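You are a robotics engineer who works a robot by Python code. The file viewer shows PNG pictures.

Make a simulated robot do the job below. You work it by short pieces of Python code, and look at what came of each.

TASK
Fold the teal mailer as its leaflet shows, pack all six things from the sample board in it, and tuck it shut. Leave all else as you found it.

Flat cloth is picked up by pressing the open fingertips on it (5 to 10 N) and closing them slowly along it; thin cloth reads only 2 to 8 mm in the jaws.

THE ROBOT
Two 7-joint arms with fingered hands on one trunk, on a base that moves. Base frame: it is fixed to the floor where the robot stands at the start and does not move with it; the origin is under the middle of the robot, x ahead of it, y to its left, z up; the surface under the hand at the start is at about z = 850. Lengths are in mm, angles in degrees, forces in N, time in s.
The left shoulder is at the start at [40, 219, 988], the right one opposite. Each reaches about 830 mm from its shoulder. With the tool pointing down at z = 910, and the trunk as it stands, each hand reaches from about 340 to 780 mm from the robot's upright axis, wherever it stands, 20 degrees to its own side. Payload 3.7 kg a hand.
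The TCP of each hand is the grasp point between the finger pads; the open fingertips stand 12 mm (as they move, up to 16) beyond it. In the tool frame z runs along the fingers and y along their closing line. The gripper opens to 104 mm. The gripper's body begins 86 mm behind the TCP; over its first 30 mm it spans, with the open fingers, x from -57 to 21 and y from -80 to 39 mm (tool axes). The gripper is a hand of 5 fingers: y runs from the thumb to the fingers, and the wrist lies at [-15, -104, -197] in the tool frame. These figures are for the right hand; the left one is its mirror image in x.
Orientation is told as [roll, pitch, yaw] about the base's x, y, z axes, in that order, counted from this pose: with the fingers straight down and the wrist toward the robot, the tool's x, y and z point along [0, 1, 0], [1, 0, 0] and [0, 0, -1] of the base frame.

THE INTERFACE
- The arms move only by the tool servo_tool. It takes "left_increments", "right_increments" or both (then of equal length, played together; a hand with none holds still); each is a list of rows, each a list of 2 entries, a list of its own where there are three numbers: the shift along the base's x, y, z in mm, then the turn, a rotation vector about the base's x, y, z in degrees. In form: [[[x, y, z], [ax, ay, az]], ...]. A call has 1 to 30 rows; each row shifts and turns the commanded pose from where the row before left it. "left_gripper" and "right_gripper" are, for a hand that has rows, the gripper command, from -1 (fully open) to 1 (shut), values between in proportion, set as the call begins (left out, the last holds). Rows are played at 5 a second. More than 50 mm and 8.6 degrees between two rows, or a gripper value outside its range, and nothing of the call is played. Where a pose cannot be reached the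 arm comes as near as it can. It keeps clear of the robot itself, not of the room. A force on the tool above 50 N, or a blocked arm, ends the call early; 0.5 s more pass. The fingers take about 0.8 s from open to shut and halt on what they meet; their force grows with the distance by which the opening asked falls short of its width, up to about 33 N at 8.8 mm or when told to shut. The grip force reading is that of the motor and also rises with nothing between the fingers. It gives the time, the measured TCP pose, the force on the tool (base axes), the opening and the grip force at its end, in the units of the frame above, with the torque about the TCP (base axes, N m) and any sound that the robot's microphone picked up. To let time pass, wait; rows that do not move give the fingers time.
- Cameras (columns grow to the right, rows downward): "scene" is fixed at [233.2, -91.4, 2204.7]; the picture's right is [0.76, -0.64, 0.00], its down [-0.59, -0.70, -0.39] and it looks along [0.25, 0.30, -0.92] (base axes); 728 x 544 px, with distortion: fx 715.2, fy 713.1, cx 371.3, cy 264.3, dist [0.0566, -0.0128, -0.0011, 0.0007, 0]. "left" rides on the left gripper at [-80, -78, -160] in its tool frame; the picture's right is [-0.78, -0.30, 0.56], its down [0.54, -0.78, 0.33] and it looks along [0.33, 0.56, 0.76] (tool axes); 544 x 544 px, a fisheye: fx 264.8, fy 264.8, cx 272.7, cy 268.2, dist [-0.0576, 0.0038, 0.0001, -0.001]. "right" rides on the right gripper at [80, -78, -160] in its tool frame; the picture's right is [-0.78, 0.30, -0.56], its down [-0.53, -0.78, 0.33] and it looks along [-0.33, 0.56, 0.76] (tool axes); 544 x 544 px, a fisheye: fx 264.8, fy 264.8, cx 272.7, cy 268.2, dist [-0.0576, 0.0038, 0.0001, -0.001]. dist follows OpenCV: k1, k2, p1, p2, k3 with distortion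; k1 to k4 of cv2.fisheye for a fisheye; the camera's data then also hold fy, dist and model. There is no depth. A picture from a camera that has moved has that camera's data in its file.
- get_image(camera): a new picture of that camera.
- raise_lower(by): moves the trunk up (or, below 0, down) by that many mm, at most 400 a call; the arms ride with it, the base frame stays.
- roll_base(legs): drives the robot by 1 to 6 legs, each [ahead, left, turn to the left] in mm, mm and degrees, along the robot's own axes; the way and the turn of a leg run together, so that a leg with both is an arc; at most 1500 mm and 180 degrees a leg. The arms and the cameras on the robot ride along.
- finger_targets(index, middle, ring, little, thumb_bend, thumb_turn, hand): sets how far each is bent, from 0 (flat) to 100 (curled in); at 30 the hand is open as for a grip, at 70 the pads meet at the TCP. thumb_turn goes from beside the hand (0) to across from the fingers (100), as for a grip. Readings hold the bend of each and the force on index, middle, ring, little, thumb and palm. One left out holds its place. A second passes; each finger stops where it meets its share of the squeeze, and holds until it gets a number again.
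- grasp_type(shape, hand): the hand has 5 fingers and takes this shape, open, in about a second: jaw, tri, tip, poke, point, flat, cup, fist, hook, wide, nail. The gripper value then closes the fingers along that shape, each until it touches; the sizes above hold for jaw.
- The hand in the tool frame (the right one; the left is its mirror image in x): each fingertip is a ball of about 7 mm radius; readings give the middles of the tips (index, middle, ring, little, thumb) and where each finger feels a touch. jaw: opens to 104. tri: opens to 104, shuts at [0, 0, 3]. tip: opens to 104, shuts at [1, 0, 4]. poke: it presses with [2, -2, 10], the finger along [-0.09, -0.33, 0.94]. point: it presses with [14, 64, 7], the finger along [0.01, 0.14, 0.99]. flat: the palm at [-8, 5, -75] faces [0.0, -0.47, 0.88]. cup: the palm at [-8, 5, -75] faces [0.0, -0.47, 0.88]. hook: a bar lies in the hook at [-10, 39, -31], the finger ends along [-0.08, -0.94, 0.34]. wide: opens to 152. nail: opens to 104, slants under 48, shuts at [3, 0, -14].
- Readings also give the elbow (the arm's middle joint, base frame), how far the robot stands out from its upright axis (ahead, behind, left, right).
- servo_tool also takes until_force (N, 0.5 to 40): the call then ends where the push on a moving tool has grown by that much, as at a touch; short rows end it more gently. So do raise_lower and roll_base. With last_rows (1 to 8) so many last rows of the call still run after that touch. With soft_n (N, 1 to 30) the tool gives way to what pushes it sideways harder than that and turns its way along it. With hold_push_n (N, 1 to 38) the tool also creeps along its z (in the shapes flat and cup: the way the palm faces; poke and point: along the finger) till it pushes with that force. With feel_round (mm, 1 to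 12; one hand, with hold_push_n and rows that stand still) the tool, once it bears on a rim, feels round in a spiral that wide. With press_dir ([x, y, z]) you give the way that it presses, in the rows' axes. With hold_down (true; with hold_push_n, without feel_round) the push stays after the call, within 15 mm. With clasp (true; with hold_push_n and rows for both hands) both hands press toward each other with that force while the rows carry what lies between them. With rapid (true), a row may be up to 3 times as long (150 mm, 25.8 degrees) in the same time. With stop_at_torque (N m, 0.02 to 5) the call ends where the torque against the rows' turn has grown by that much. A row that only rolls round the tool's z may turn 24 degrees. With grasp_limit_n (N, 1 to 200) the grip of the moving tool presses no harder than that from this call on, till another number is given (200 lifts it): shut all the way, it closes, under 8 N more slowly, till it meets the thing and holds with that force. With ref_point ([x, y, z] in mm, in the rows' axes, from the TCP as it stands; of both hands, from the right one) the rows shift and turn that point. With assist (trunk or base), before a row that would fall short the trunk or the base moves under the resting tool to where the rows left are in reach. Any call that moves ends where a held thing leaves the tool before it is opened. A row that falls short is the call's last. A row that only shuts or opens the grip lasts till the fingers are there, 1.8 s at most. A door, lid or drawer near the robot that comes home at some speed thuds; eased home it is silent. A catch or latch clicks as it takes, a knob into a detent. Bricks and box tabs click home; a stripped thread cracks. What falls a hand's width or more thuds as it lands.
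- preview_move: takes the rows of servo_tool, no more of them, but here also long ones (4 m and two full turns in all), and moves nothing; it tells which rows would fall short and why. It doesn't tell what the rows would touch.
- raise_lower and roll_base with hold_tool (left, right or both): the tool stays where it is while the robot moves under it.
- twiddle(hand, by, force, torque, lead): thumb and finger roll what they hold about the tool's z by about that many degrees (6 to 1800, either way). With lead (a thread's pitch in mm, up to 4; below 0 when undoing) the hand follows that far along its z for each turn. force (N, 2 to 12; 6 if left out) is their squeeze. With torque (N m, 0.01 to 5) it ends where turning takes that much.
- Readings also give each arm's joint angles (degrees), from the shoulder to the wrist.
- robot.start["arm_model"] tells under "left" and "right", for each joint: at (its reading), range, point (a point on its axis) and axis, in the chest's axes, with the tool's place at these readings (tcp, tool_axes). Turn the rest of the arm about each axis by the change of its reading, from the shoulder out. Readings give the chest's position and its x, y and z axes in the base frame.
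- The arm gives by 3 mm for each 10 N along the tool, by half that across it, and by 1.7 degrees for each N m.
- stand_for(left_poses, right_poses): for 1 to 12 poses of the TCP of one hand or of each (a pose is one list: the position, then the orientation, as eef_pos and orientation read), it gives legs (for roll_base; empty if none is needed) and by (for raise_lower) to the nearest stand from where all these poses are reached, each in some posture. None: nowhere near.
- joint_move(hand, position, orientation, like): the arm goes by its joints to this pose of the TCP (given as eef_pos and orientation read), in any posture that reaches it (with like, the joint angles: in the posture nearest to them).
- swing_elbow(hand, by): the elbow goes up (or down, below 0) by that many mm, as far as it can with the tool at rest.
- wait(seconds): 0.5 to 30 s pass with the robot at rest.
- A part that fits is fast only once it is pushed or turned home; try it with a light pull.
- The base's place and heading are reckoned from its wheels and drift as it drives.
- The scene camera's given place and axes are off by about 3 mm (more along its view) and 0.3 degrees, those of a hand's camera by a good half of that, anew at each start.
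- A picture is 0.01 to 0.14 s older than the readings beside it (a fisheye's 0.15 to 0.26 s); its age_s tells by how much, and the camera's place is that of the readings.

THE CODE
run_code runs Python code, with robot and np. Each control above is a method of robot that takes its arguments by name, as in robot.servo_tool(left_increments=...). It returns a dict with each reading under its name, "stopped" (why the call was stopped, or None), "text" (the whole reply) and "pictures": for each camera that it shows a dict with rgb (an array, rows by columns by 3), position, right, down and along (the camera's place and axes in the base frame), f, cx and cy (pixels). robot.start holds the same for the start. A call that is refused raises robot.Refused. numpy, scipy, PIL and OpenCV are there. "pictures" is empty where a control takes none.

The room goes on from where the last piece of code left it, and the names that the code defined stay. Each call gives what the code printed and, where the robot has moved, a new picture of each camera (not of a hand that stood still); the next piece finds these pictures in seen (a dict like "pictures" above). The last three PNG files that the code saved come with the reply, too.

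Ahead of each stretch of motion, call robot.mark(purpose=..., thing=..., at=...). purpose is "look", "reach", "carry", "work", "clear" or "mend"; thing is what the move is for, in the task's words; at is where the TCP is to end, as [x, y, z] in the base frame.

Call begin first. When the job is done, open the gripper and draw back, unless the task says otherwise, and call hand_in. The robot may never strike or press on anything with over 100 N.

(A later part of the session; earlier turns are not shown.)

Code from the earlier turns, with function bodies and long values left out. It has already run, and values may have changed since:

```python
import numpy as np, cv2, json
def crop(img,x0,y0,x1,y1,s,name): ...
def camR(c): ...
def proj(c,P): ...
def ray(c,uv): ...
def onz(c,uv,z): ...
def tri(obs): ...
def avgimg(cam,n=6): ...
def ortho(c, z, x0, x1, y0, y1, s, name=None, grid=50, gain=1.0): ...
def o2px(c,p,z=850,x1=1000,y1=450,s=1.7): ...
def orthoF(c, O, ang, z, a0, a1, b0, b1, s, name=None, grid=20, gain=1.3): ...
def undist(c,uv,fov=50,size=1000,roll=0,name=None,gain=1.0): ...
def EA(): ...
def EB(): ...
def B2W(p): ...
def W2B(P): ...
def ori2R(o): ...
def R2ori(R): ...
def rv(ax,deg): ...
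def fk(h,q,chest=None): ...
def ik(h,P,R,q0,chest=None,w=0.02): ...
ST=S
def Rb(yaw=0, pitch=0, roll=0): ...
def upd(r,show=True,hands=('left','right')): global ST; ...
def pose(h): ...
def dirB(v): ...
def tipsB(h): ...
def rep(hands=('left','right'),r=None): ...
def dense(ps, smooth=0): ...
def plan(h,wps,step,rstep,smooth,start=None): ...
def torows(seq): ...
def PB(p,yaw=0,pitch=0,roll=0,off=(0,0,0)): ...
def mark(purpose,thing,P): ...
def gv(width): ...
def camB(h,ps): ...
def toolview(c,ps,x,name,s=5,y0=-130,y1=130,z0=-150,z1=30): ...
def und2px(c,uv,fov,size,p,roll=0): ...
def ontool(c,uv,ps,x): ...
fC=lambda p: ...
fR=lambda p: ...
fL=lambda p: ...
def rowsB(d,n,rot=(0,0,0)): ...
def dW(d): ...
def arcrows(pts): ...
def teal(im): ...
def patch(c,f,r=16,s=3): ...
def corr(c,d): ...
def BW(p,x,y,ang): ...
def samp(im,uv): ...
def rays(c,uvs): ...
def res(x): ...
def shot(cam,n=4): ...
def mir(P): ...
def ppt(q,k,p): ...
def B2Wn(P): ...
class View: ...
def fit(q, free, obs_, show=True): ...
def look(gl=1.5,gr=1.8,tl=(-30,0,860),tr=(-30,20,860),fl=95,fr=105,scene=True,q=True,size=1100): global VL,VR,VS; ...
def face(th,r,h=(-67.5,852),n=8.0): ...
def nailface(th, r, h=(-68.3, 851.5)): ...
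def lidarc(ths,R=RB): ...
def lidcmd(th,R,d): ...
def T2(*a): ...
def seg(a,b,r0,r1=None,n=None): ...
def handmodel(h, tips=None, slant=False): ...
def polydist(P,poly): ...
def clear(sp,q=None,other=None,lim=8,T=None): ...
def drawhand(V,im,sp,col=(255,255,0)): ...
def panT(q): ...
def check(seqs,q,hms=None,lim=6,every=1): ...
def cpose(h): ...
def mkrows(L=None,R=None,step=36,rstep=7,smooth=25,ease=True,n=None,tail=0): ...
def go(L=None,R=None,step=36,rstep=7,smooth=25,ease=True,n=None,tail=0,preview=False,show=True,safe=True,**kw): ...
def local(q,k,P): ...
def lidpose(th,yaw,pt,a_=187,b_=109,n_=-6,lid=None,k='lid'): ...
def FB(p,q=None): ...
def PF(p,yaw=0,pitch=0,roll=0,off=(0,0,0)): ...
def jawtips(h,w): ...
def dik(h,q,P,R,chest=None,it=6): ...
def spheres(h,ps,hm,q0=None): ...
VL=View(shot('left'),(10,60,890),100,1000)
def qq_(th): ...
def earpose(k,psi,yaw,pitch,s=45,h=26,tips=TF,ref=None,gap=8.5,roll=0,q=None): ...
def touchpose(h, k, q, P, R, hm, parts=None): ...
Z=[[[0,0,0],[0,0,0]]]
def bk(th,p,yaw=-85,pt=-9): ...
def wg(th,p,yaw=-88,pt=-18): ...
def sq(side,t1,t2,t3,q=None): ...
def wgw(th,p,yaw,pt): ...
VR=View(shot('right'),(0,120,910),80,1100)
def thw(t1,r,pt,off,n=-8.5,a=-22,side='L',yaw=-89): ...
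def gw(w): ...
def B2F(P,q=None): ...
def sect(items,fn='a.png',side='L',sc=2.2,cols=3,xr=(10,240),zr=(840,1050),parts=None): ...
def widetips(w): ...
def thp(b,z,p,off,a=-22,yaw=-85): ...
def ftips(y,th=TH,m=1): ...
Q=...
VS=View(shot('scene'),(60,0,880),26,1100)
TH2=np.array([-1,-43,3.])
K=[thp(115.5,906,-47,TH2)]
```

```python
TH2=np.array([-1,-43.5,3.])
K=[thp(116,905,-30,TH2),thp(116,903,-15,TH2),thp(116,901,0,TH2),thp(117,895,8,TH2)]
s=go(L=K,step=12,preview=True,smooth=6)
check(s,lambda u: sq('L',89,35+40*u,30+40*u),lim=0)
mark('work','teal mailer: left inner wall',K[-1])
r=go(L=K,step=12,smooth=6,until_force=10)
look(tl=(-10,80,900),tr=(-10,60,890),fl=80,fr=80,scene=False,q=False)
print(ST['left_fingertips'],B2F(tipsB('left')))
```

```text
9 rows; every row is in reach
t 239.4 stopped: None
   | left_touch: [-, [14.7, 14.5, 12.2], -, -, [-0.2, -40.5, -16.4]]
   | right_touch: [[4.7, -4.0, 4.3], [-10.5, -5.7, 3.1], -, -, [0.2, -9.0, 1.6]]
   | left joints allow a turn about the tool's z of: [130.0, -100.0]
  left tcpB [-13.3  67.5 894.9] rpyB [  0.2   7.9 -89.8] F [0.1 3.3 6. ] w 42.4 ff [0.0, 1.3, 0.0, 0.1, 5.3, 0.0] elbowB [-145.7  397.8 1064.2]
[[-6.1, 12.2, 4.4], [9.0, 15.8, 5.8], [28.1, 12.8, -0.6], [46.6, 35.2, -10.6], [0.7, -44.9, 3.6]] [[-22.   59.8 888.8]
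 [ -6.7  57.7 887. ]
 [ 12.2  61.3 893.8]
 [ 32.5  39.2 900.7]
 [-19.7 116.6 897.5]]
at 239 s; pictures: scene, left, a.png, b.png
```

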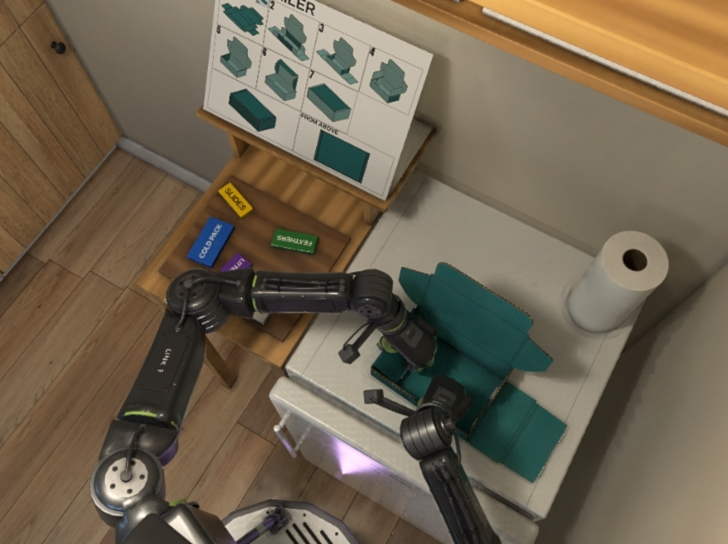

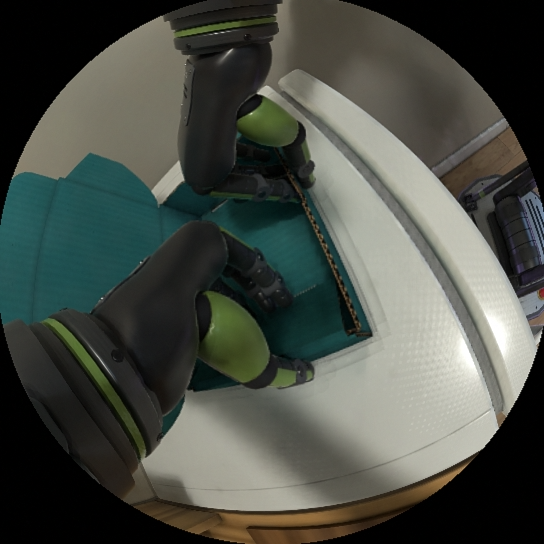

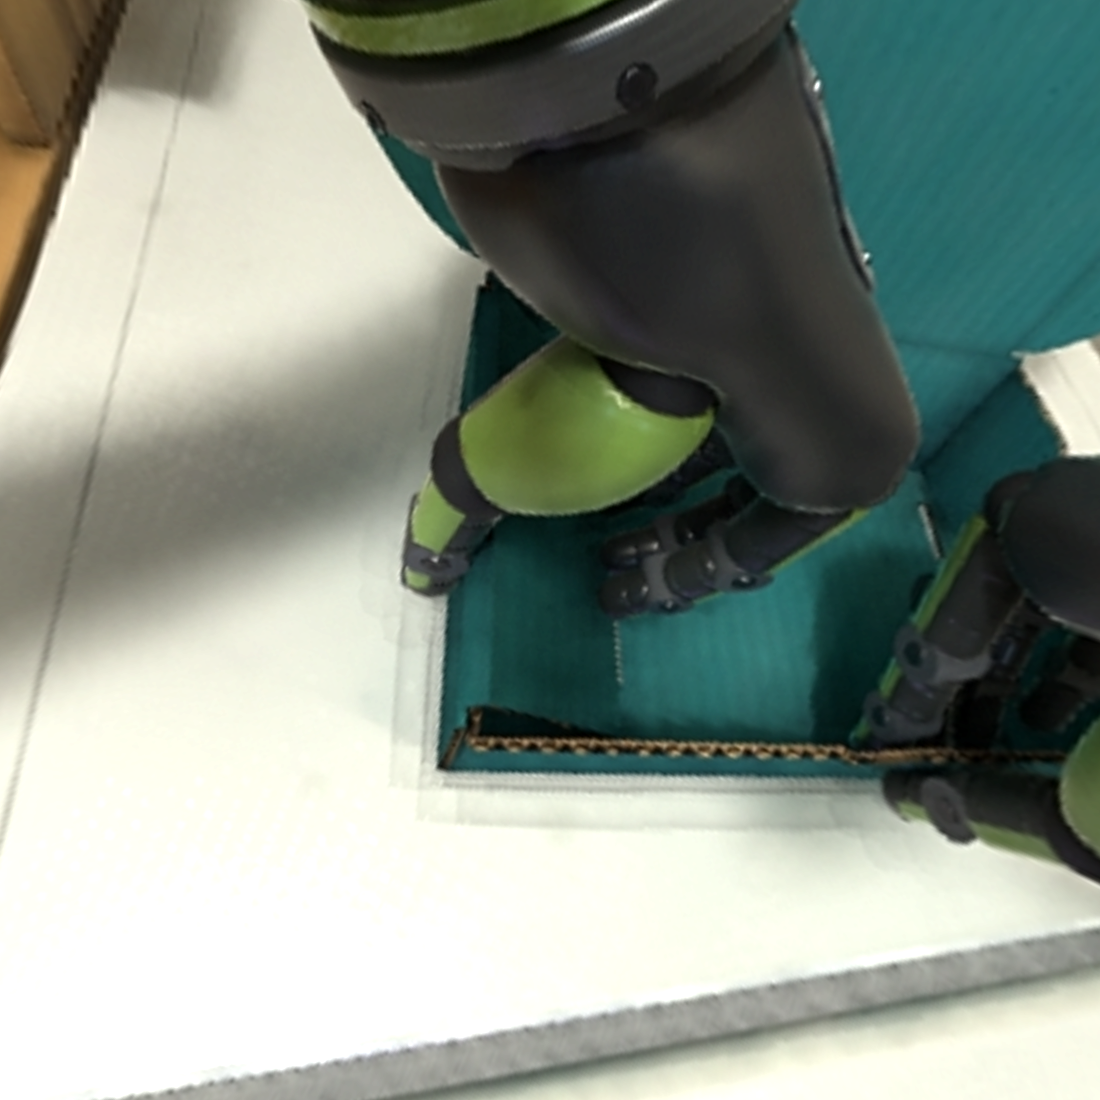

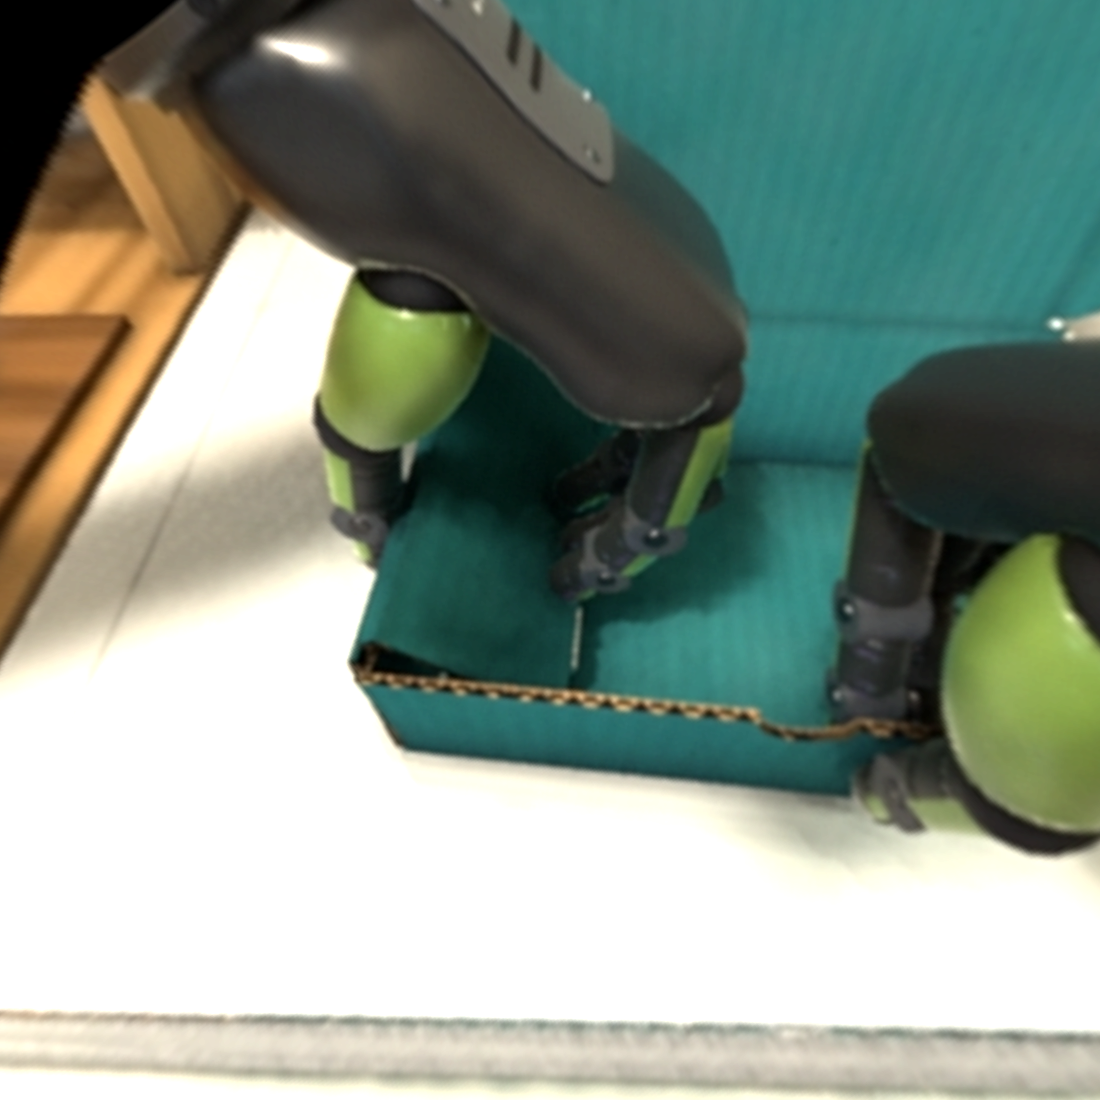

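```python
upd(robot.finger_targets(hand='left',index=80,middle=80,ring=80,little=76))
print(ST['left_fingertips'],B2F(tipsB('left')),ST['left_bend'])
look(tl=(-10,80,900),tr=(-10,60,890),fl=70,fr=70,scene=False,q=False)
```

```text
t 240.4 stopped: None
   | left_mean force: [-0.92, 3.16, 5.68]
   | left_touch: [[-7.1, -13.0, -2.0], -, -, -, [-0.7, -40.6, -16.7]]
   | right_mean force: [-1.68, -1.24, 9.62]
   | right_touch: [[4.7, -3.9, 4.0], [-10.1, -5.7, 3.7], -, -, [0.4, -7.4, 2.4]]
  left tcpB [-13.3  67.5 894.6] rpyB [  0.2   7.9 -89.8] F [0.  3.1 5.1] w 23.8 ff [3.1, 0.1, 0.0, 0.1, 8.3, 0.1] elbowB [-145.7  397.8 1064.2]
  right tcpB [-69.7 -22.8 892.3] rpyB [0.2 5.7 1. ] F [-1.9 -1.1  9.5] w 0.1 ff [11.2, 3.9, 0.0, 0.1, 16.0, 0.0] elbowB [-326.7 -259.5 1016.8]
[[-5.5, -9.2, -9.7], [10.2, -2.6, -4.6], [24.4, -11.8, -17.5], [46.8, 18.5, -8.2], [-0.4, -46.2, 3.5]] [[-23.   79.1 905.5]
 [ -6.9  74.5 899.5]
 [  6.7  82.9 913.6]
 [ 31.3  56.1 900.3]
 [-20.9 117.8 897.5]] [78.0, 75.0, 79.0, 59.0, 48.0, 99.0]
at 241 s; pictures: scene, left, a.png, b.png
```

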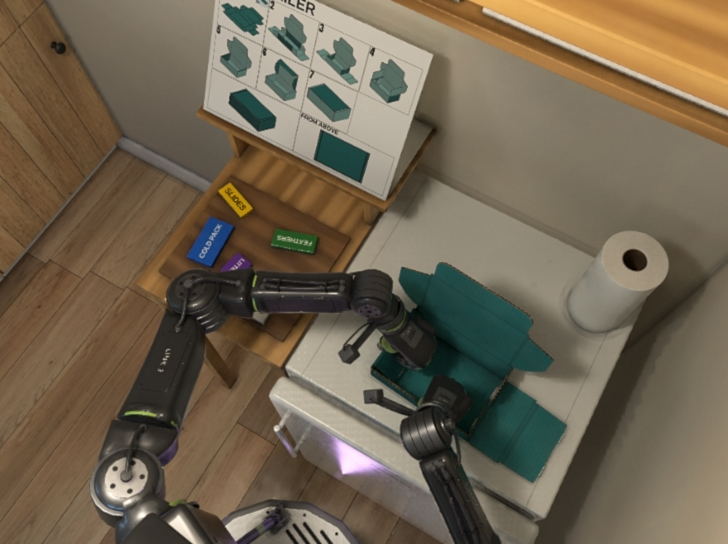

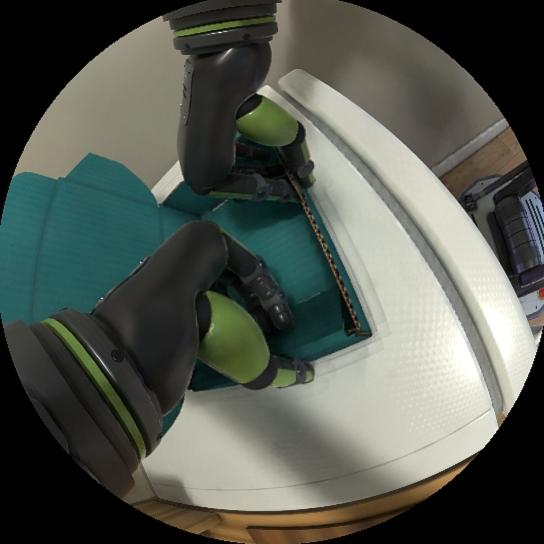

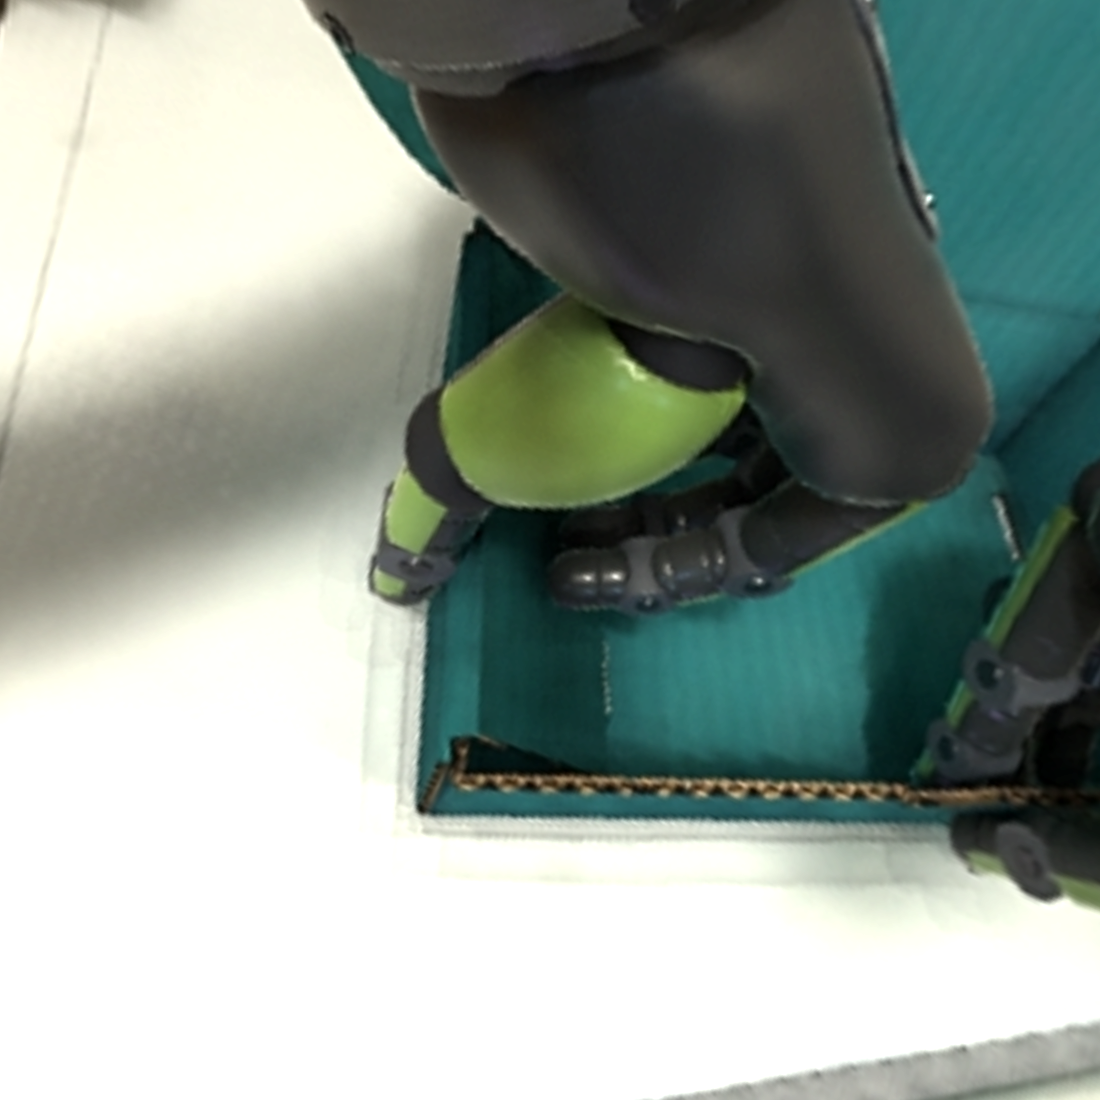

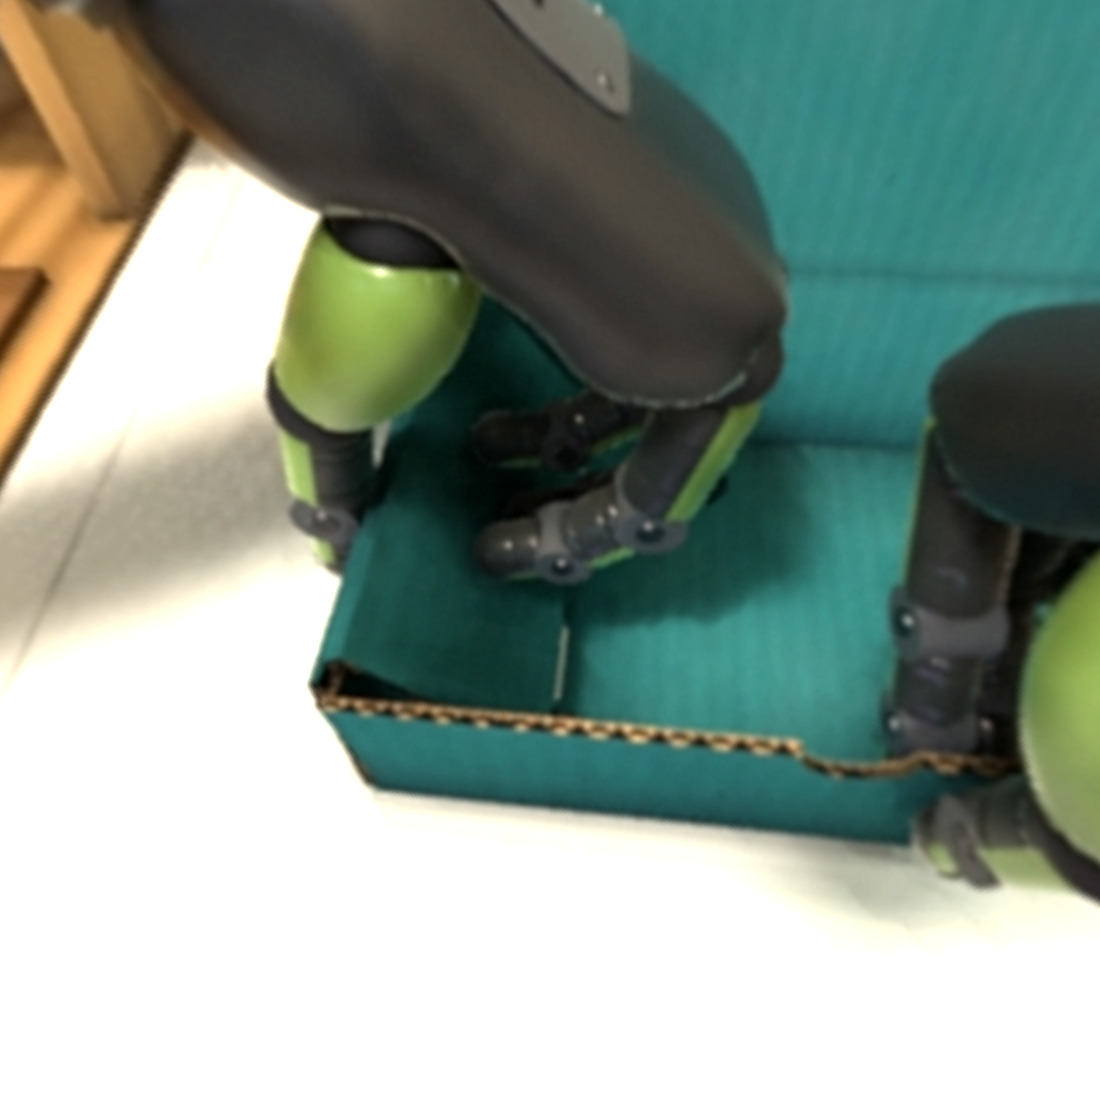

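```python
IX=np.array(ST['left_fingertips'][0]); hm=handmodel('left')
def ixp(b,z,p,a=-23,yaw=-85.3): return PF((a,b,z),yaw,p,off=IX)
K=[ixp(81,895,3),ixp(85,887,2),ixp(90,884,2)]
sect([('left',pose('left'),hm,sq('L',89,70,69),'now')]+[('left',k,hm,sq('L',90,*q),'') for k,q in zip(K,[(76,72),(82,78),(88,88)])])
mark('work','teal mailer: left inner wall',K[-1])
r=go(L=K,step=8,smooth=4,until_force=12)
print(ST['left_fingertips'],B2F(tipsB('left')),ST['left_bend'])
look(tl=(-10,80,900),tr=(-10,60,890),fl=70,fr=70,scene=False,q=False)
```

```text
t 242.5 stopped: stopped in row 5 (left hand): the force on the tool changed by as much as was asked; the commanded pose now lies on the row's line, as far along as the tool got
   | left_touch: [-, -, [27.0, -18.3, -13.9], -, [-2.4, -38.2, -30.3]]
   | right_touch: [[6.4, -2.9, 4.0], [-10.0, -5.3, 2.6], -, -, [0.2, -6.1, 1.4]]
   | left joints allow a turn about the tool's z of: [140.0, -110.0]
   | stopped in row 5 (left hand): the force on the tool changed by as much as was asked; the commanded pose now lies on the row's line, as far along as the tool got
  left tcpB [-12.5  70.4 882.5] rpyB [  1.1   1.3 -90.4] F [-0.9 -0.1  3.8] w 22.4 ff [0.0, 0.1, 8.0, 0.0, 6.4, 0.0] elbowB [-155.7  416.2 1053.4]
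[[-5.0, -12.0, -14.5], [10.2, -2.6, -4.6], [24.0, -10.9, -19.2], [46.8, 18.5, -8.2], [-0.8, -45.3, 3.0]] [[-22.3  86.  897.2]
 [ -6.3  77.9 887.4]
 [  6.6  86.8 902.4]
 [ 31.6  59.3 891.2]
 [-20.1 119.9 880.5]] [80.0, 75.0, 80.0, 59.0, 52.0, 99.0]
at 243 s; pictures: scene, left, a.png, b.png
```

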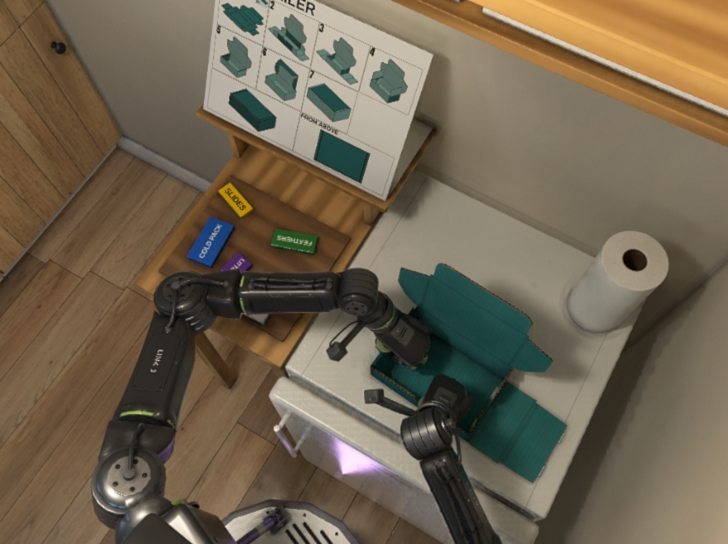

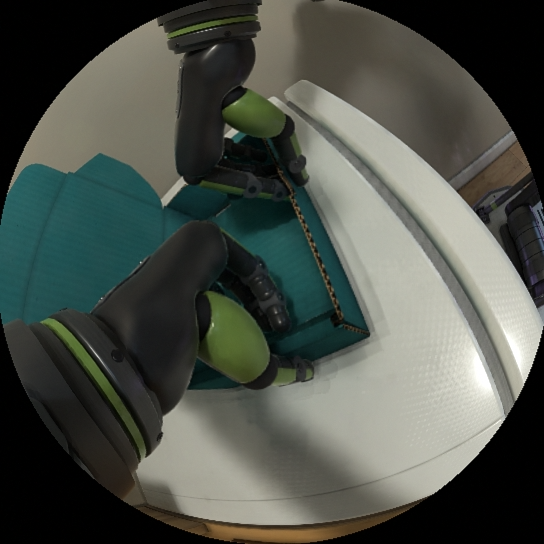

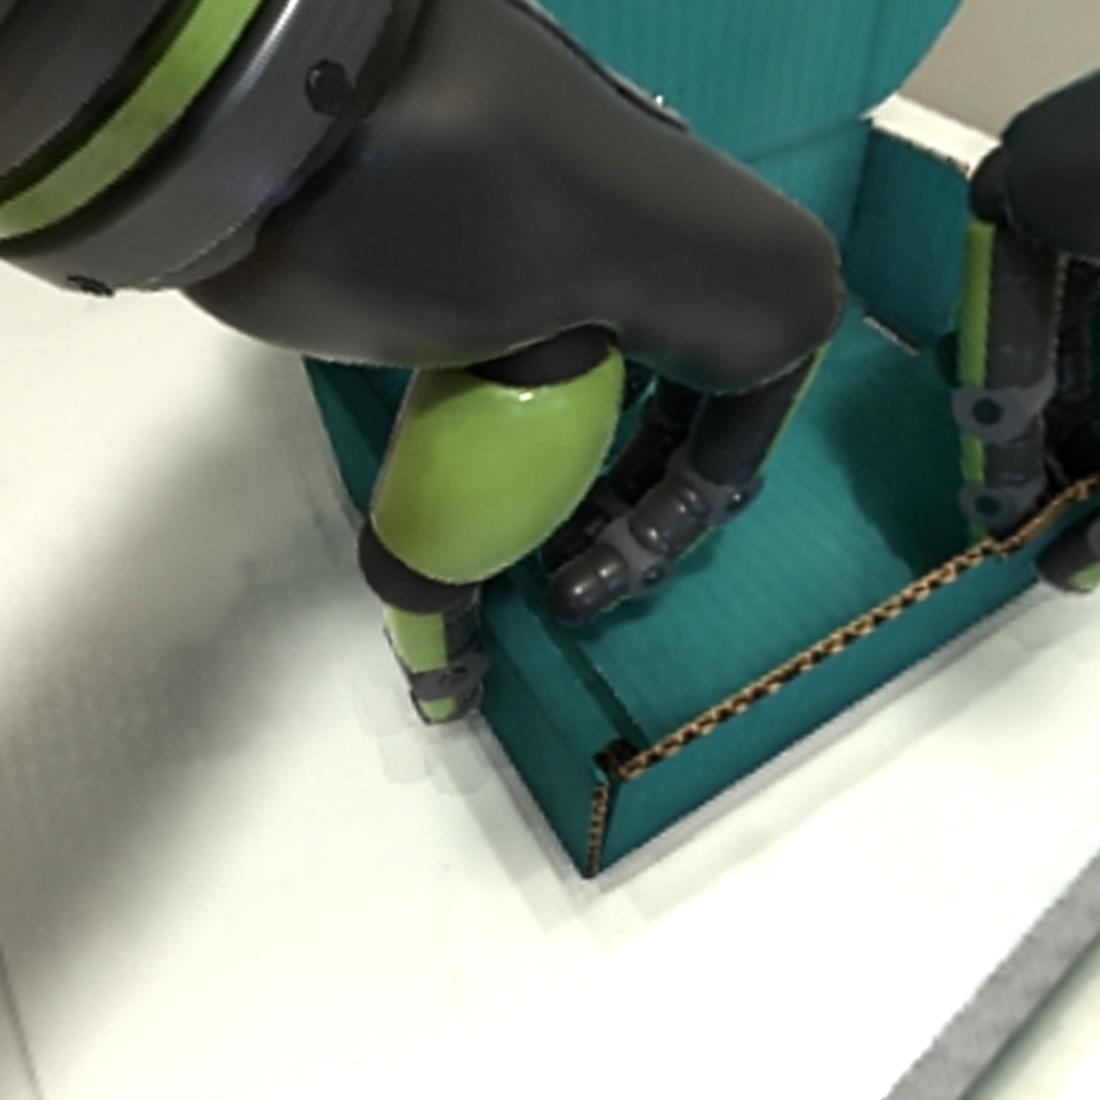

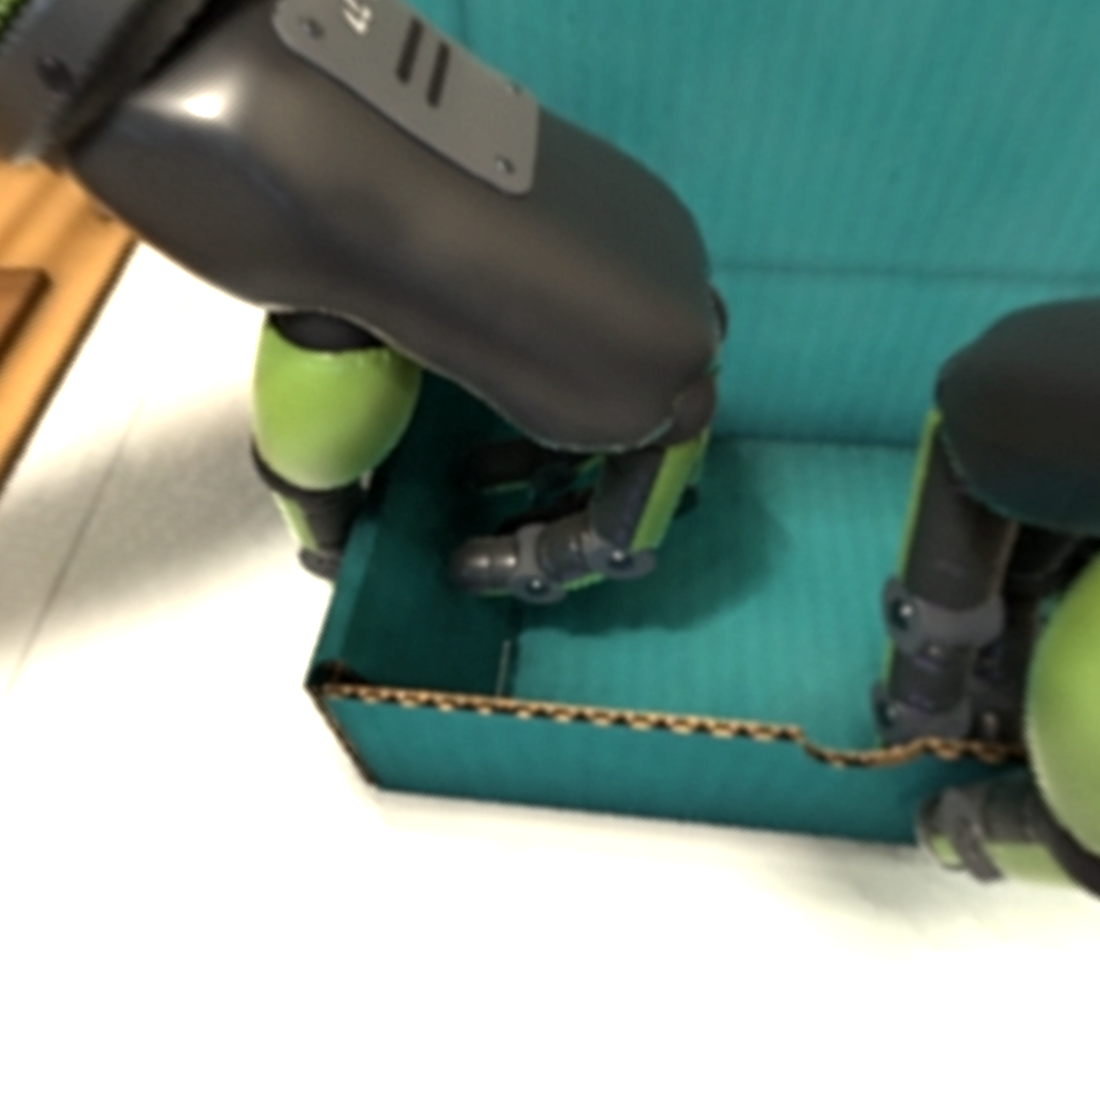

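```python
print(B2F(W2B(pose('left')[0])))
K=[PF((-16,82,887),-85.5,2),PF((-16,100,887),-85.5,2)]
mark('work','teal mailer: left inner wall',K[-1])
r=go(L=K,step=6,smooth=4,until_force=14,left_gripper=1,grasp_limit_n=5)
print(ST['left_fingertips'],B2F(tipsB('left')),ST['left_bend'])
look(tl=(-10,80,900),tr=(-10,60,890),fl=70,fr=70,scene=False,q=False)
```

```text
[-16.3  74.7 882.5]
t 244.3 stopped: None
   | left_touch: [[-6.2, 3.4, 6.5], [10.8, 5.0, 6.5], -, -, [-1.2, -15.9, 2.1]]
   | right_touch: [[6.5, -2.9, 4.0], [-11.4, -4.7, 2.4], -, -, [-0.5, -6.9, 2.6]]
   | left joints allow a turn about the tool's z of: [140.0, -190.0]
  left tcpB [-10.5  93.7 884.3] rpyB [ -0.2   2.1 -89.7] F [-1.4 -5.9 -0.2] w 14.0 ff [3.3, 4.4, 0.0, 0.0, 2.2, 0.0] elbowB [-162.   430.7 1054.4]
[[-6.3, 7.9, 3.4], [11.3, 9.9, 5.3], [26.6, 12.1, 0.3], [42.7, 42.8, -12.7], [-0.2, -22.3, 3.2]] [[-21.7  89.8 880.6]
 [ -4.   89.3 878.6]
 [ 11.4  88.2 883.5]
 [ 30.1  58.5 895.3]
 [-18.1 120.4 881.9]] [68.0, 67.0, 67.0, 44.0, 58.0, 100.0]
at 244 s; pictures: scene, left, a.png, b.png
```

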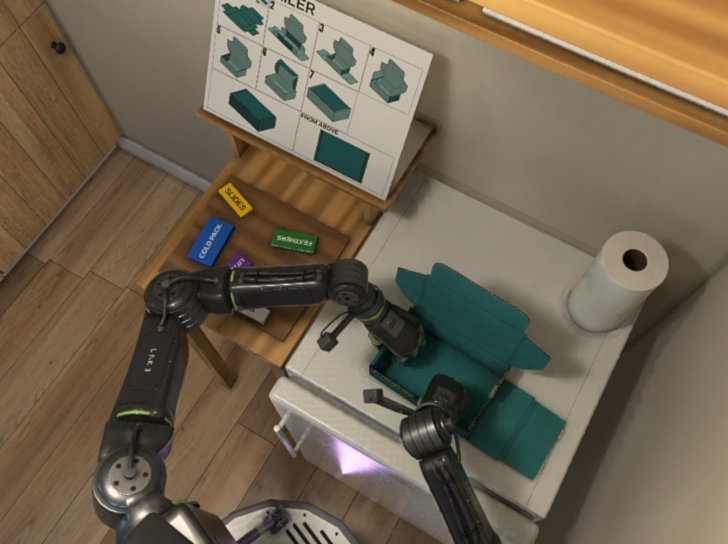

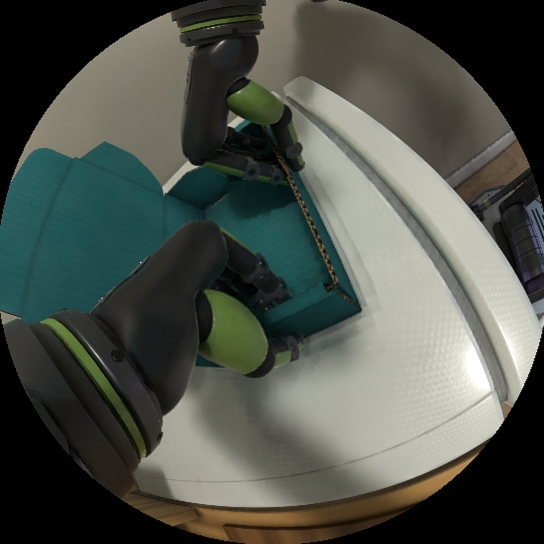

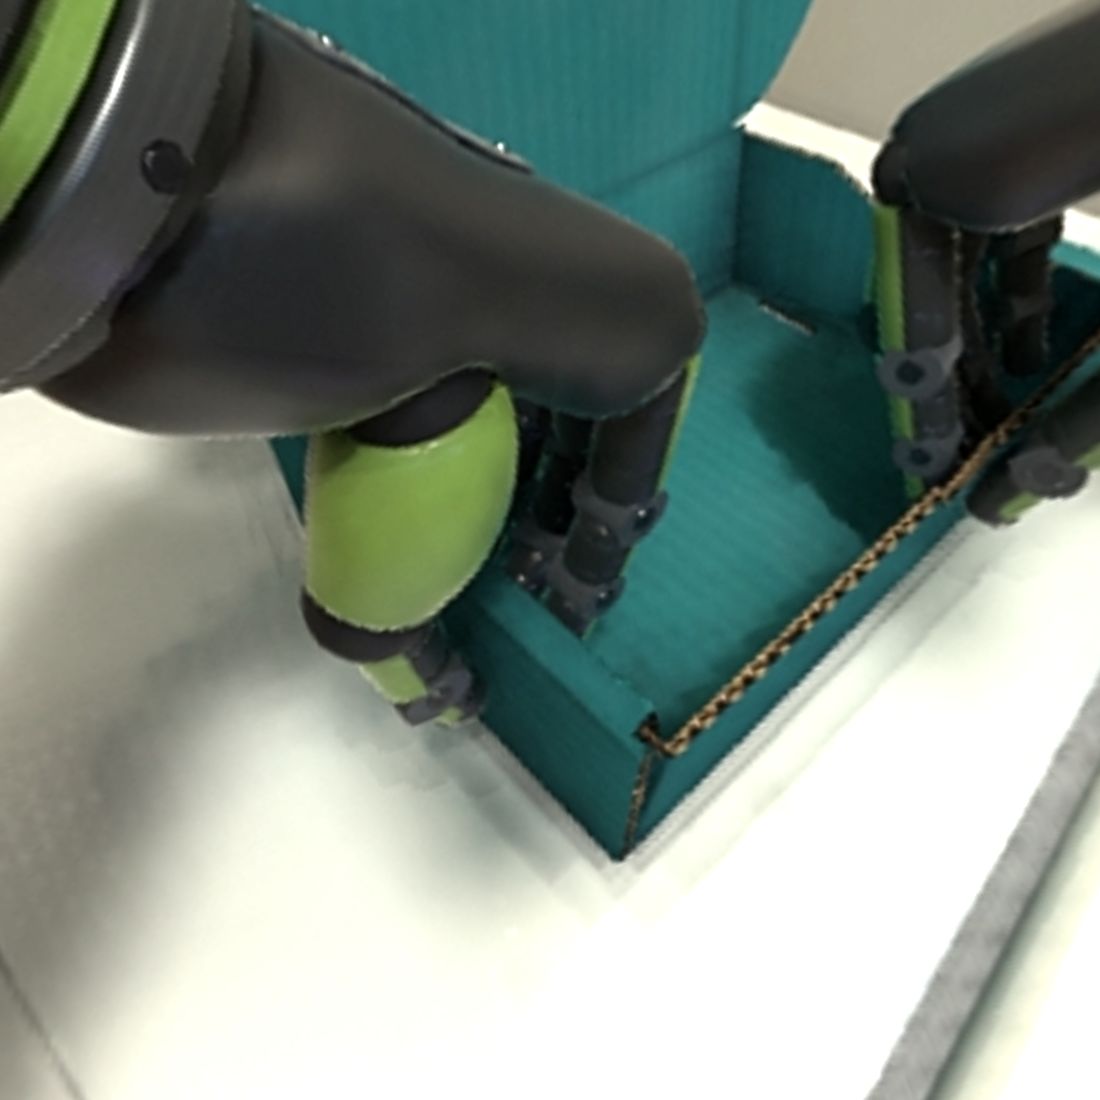

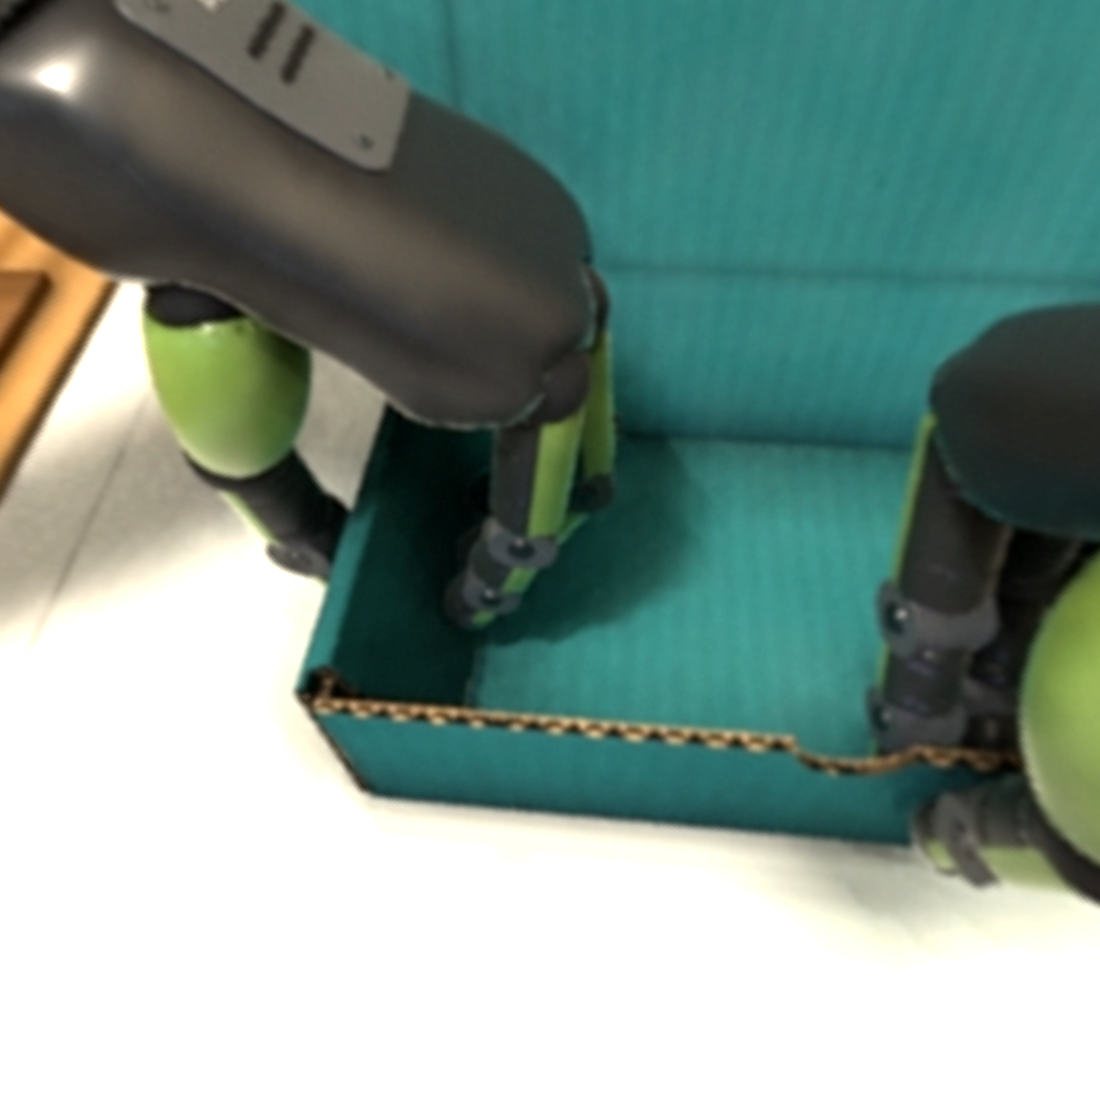

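```python
mark('work','teal mailer: left inner wall tabs',pose('left'))
r=upd(robot.servo_tool(left_increments=Z*4,left_gripper=1,grasp_limit_n=28))
print(r['text'])
print(ST['left_fingertips'],B2F(tipsB('left')),ST['left_bend'])
look(tl=(-10,80,900),tr=(-10,80,880),fl=70,fr=55,scene=False,q=False,gr=2.5)
```

```text
t 245.3 stopped: None
   | left_mean force: [-0.22, -4.09, 0.18]
   | left_touch: [[-4.6, 0.0, 4.3], [12.1, 2.8, 5.2], [27.6, 2.0, -0.1], -, [0.3, -13.2, 1.4]]
   | right_mean force: [-0.58, 2.93, 9.12]
   | right_touch: [[7.0, -3.6, 4.5], [-11.7, -4.7, 3.1], -, -, [0.6, -6.7, 1.0]]
   | left joints allow a turn about the tool's z of: [140.0, -190.0]
  left tcpB [-11.6  96.7 882.7] rpyB [ -0.4   2.1 -89.7] F [-2.4 -3.3  0.1] w 8.3 ff [12.1, 10.8, 1.3, 0.0, 21.8, 0.0] elbowB [-163.9  434.3 1057.5]
  right tcpB [-67.  -20.  891.7] rpyB [0.1 5.6 1.1] F [1.1 2.1 9.5] w 0.1 ff [12.3, 5.8, 0.0, 0.0, 16.0, 0.1] elbowB [-323.8 -262.5 1015.3]
time: 245.3
left_eef_pos: [506.9, 181.5, 882.7]
left_orientation: [-0.4, 2.1, -70.0]
left_force: [-1.2, -3.9, 0.1]
left_mean force: [-0.22, -4.09, 0.18]
left_moment: [-0.06, 0.04, -0.14]
left_grip_width: 8.3
left_grip_force: 27.7
left_shape: wide
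left_bend: [71.0, 70.0, 70.0, 46.0, 59.0, 100.0]
left_finger forces: [12.1, 10.8, 1.3, 0.0, 21.8, 0.0]
left_fingertips: [[-5.1, 3.9, 3.6], [12.4, 6.2, 4.8], [26.6, 8.5, -0.7], [44.1, 40.2, -12.3], [0.6, -17.7, 2.7]]
left_touch: [[-4.6, 0.0, 4.3], [12.1, 2.8, 5.2], [27.6, 2.0, -0.1], -, [0.3, -13.2, 1.4]]
left_joint angles: [69.5, 49.0, -67.5, 91.8, 95.5, -67.3, -33.2]
left_elbow: [249.6, 447.9, 1057.5]
right_eef_pos: [494.1, 52.9, 891.7]
right_orientation: [0.1, 5.6, 20.8]
right_force: [0.3, 2.3, 9.5]
right_mean force: [-0.58, 2.93, 9.12]
right_still pressing with: 10
right_moment: [0.03, -0.02, -0.07]
right_grip_width: 0.1
right_grip_force: 18.0
right_shape: jaw
right_bend: [71.0, 72.0, 72.0, 72.0, 65.0, 100.0]
right_finger forces: [12.3, 5.8, 0.0, 0.0, 16.0, 0.1]
right_fingertips: [[7.1, 0.9, 4.2], [-11.5, 0.4, 2.7], [-26.6, 0.4, -0.6], [-42.8, 0.3, -12.0], [0.5, -12.7, 2.5]]
right_touch: [[7.0, -3.6, 4.5], [-11.7, -4.7, 3.1], -, -, [0.6, -6.7, 1.0]]
right_joint angles: [68.2, 11.3, -68.2, 95.3, 43.7, -89.0, 52.0]
right_elbow: [334.2, -262.0, 1015.3]
left joints allow a turn about the tool's z of: [140.0, -190.0]
trunk travel left (down, up): [-363.0, 109.0]
robot x, y, heading: [-0.1, -2.0, -0.3]
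stands out: [575.0, 367.0, 523.0, 327.0]
chest position: [0.9, 0.5, 1125.2]
chest axes: [[1.0, 0.0002, -0.0014], [-0.0002, 1.0, -0.0011], [0.0014, 0.0011, 1.0]]
[[-5.1, 3.9, 3.6], [12.4, 6.2, 4.8], [26.6, 8.5, -0.7], [44.1, 40.2, -12.3], [0.6, -17.7, 2.7]] [[-22.1  96.9 879. ]
 [ -4.5  96.  877.6]
 [  9.9  94.7 882.9]
 [ 30.   64.1 893.2]
 [-18.2 118.8 880.6]] [71.0, 70.0, 70.0, 46.0, 59.0, 100.0]
at 245 s; pictures: scene, left, a.png, b.png
```

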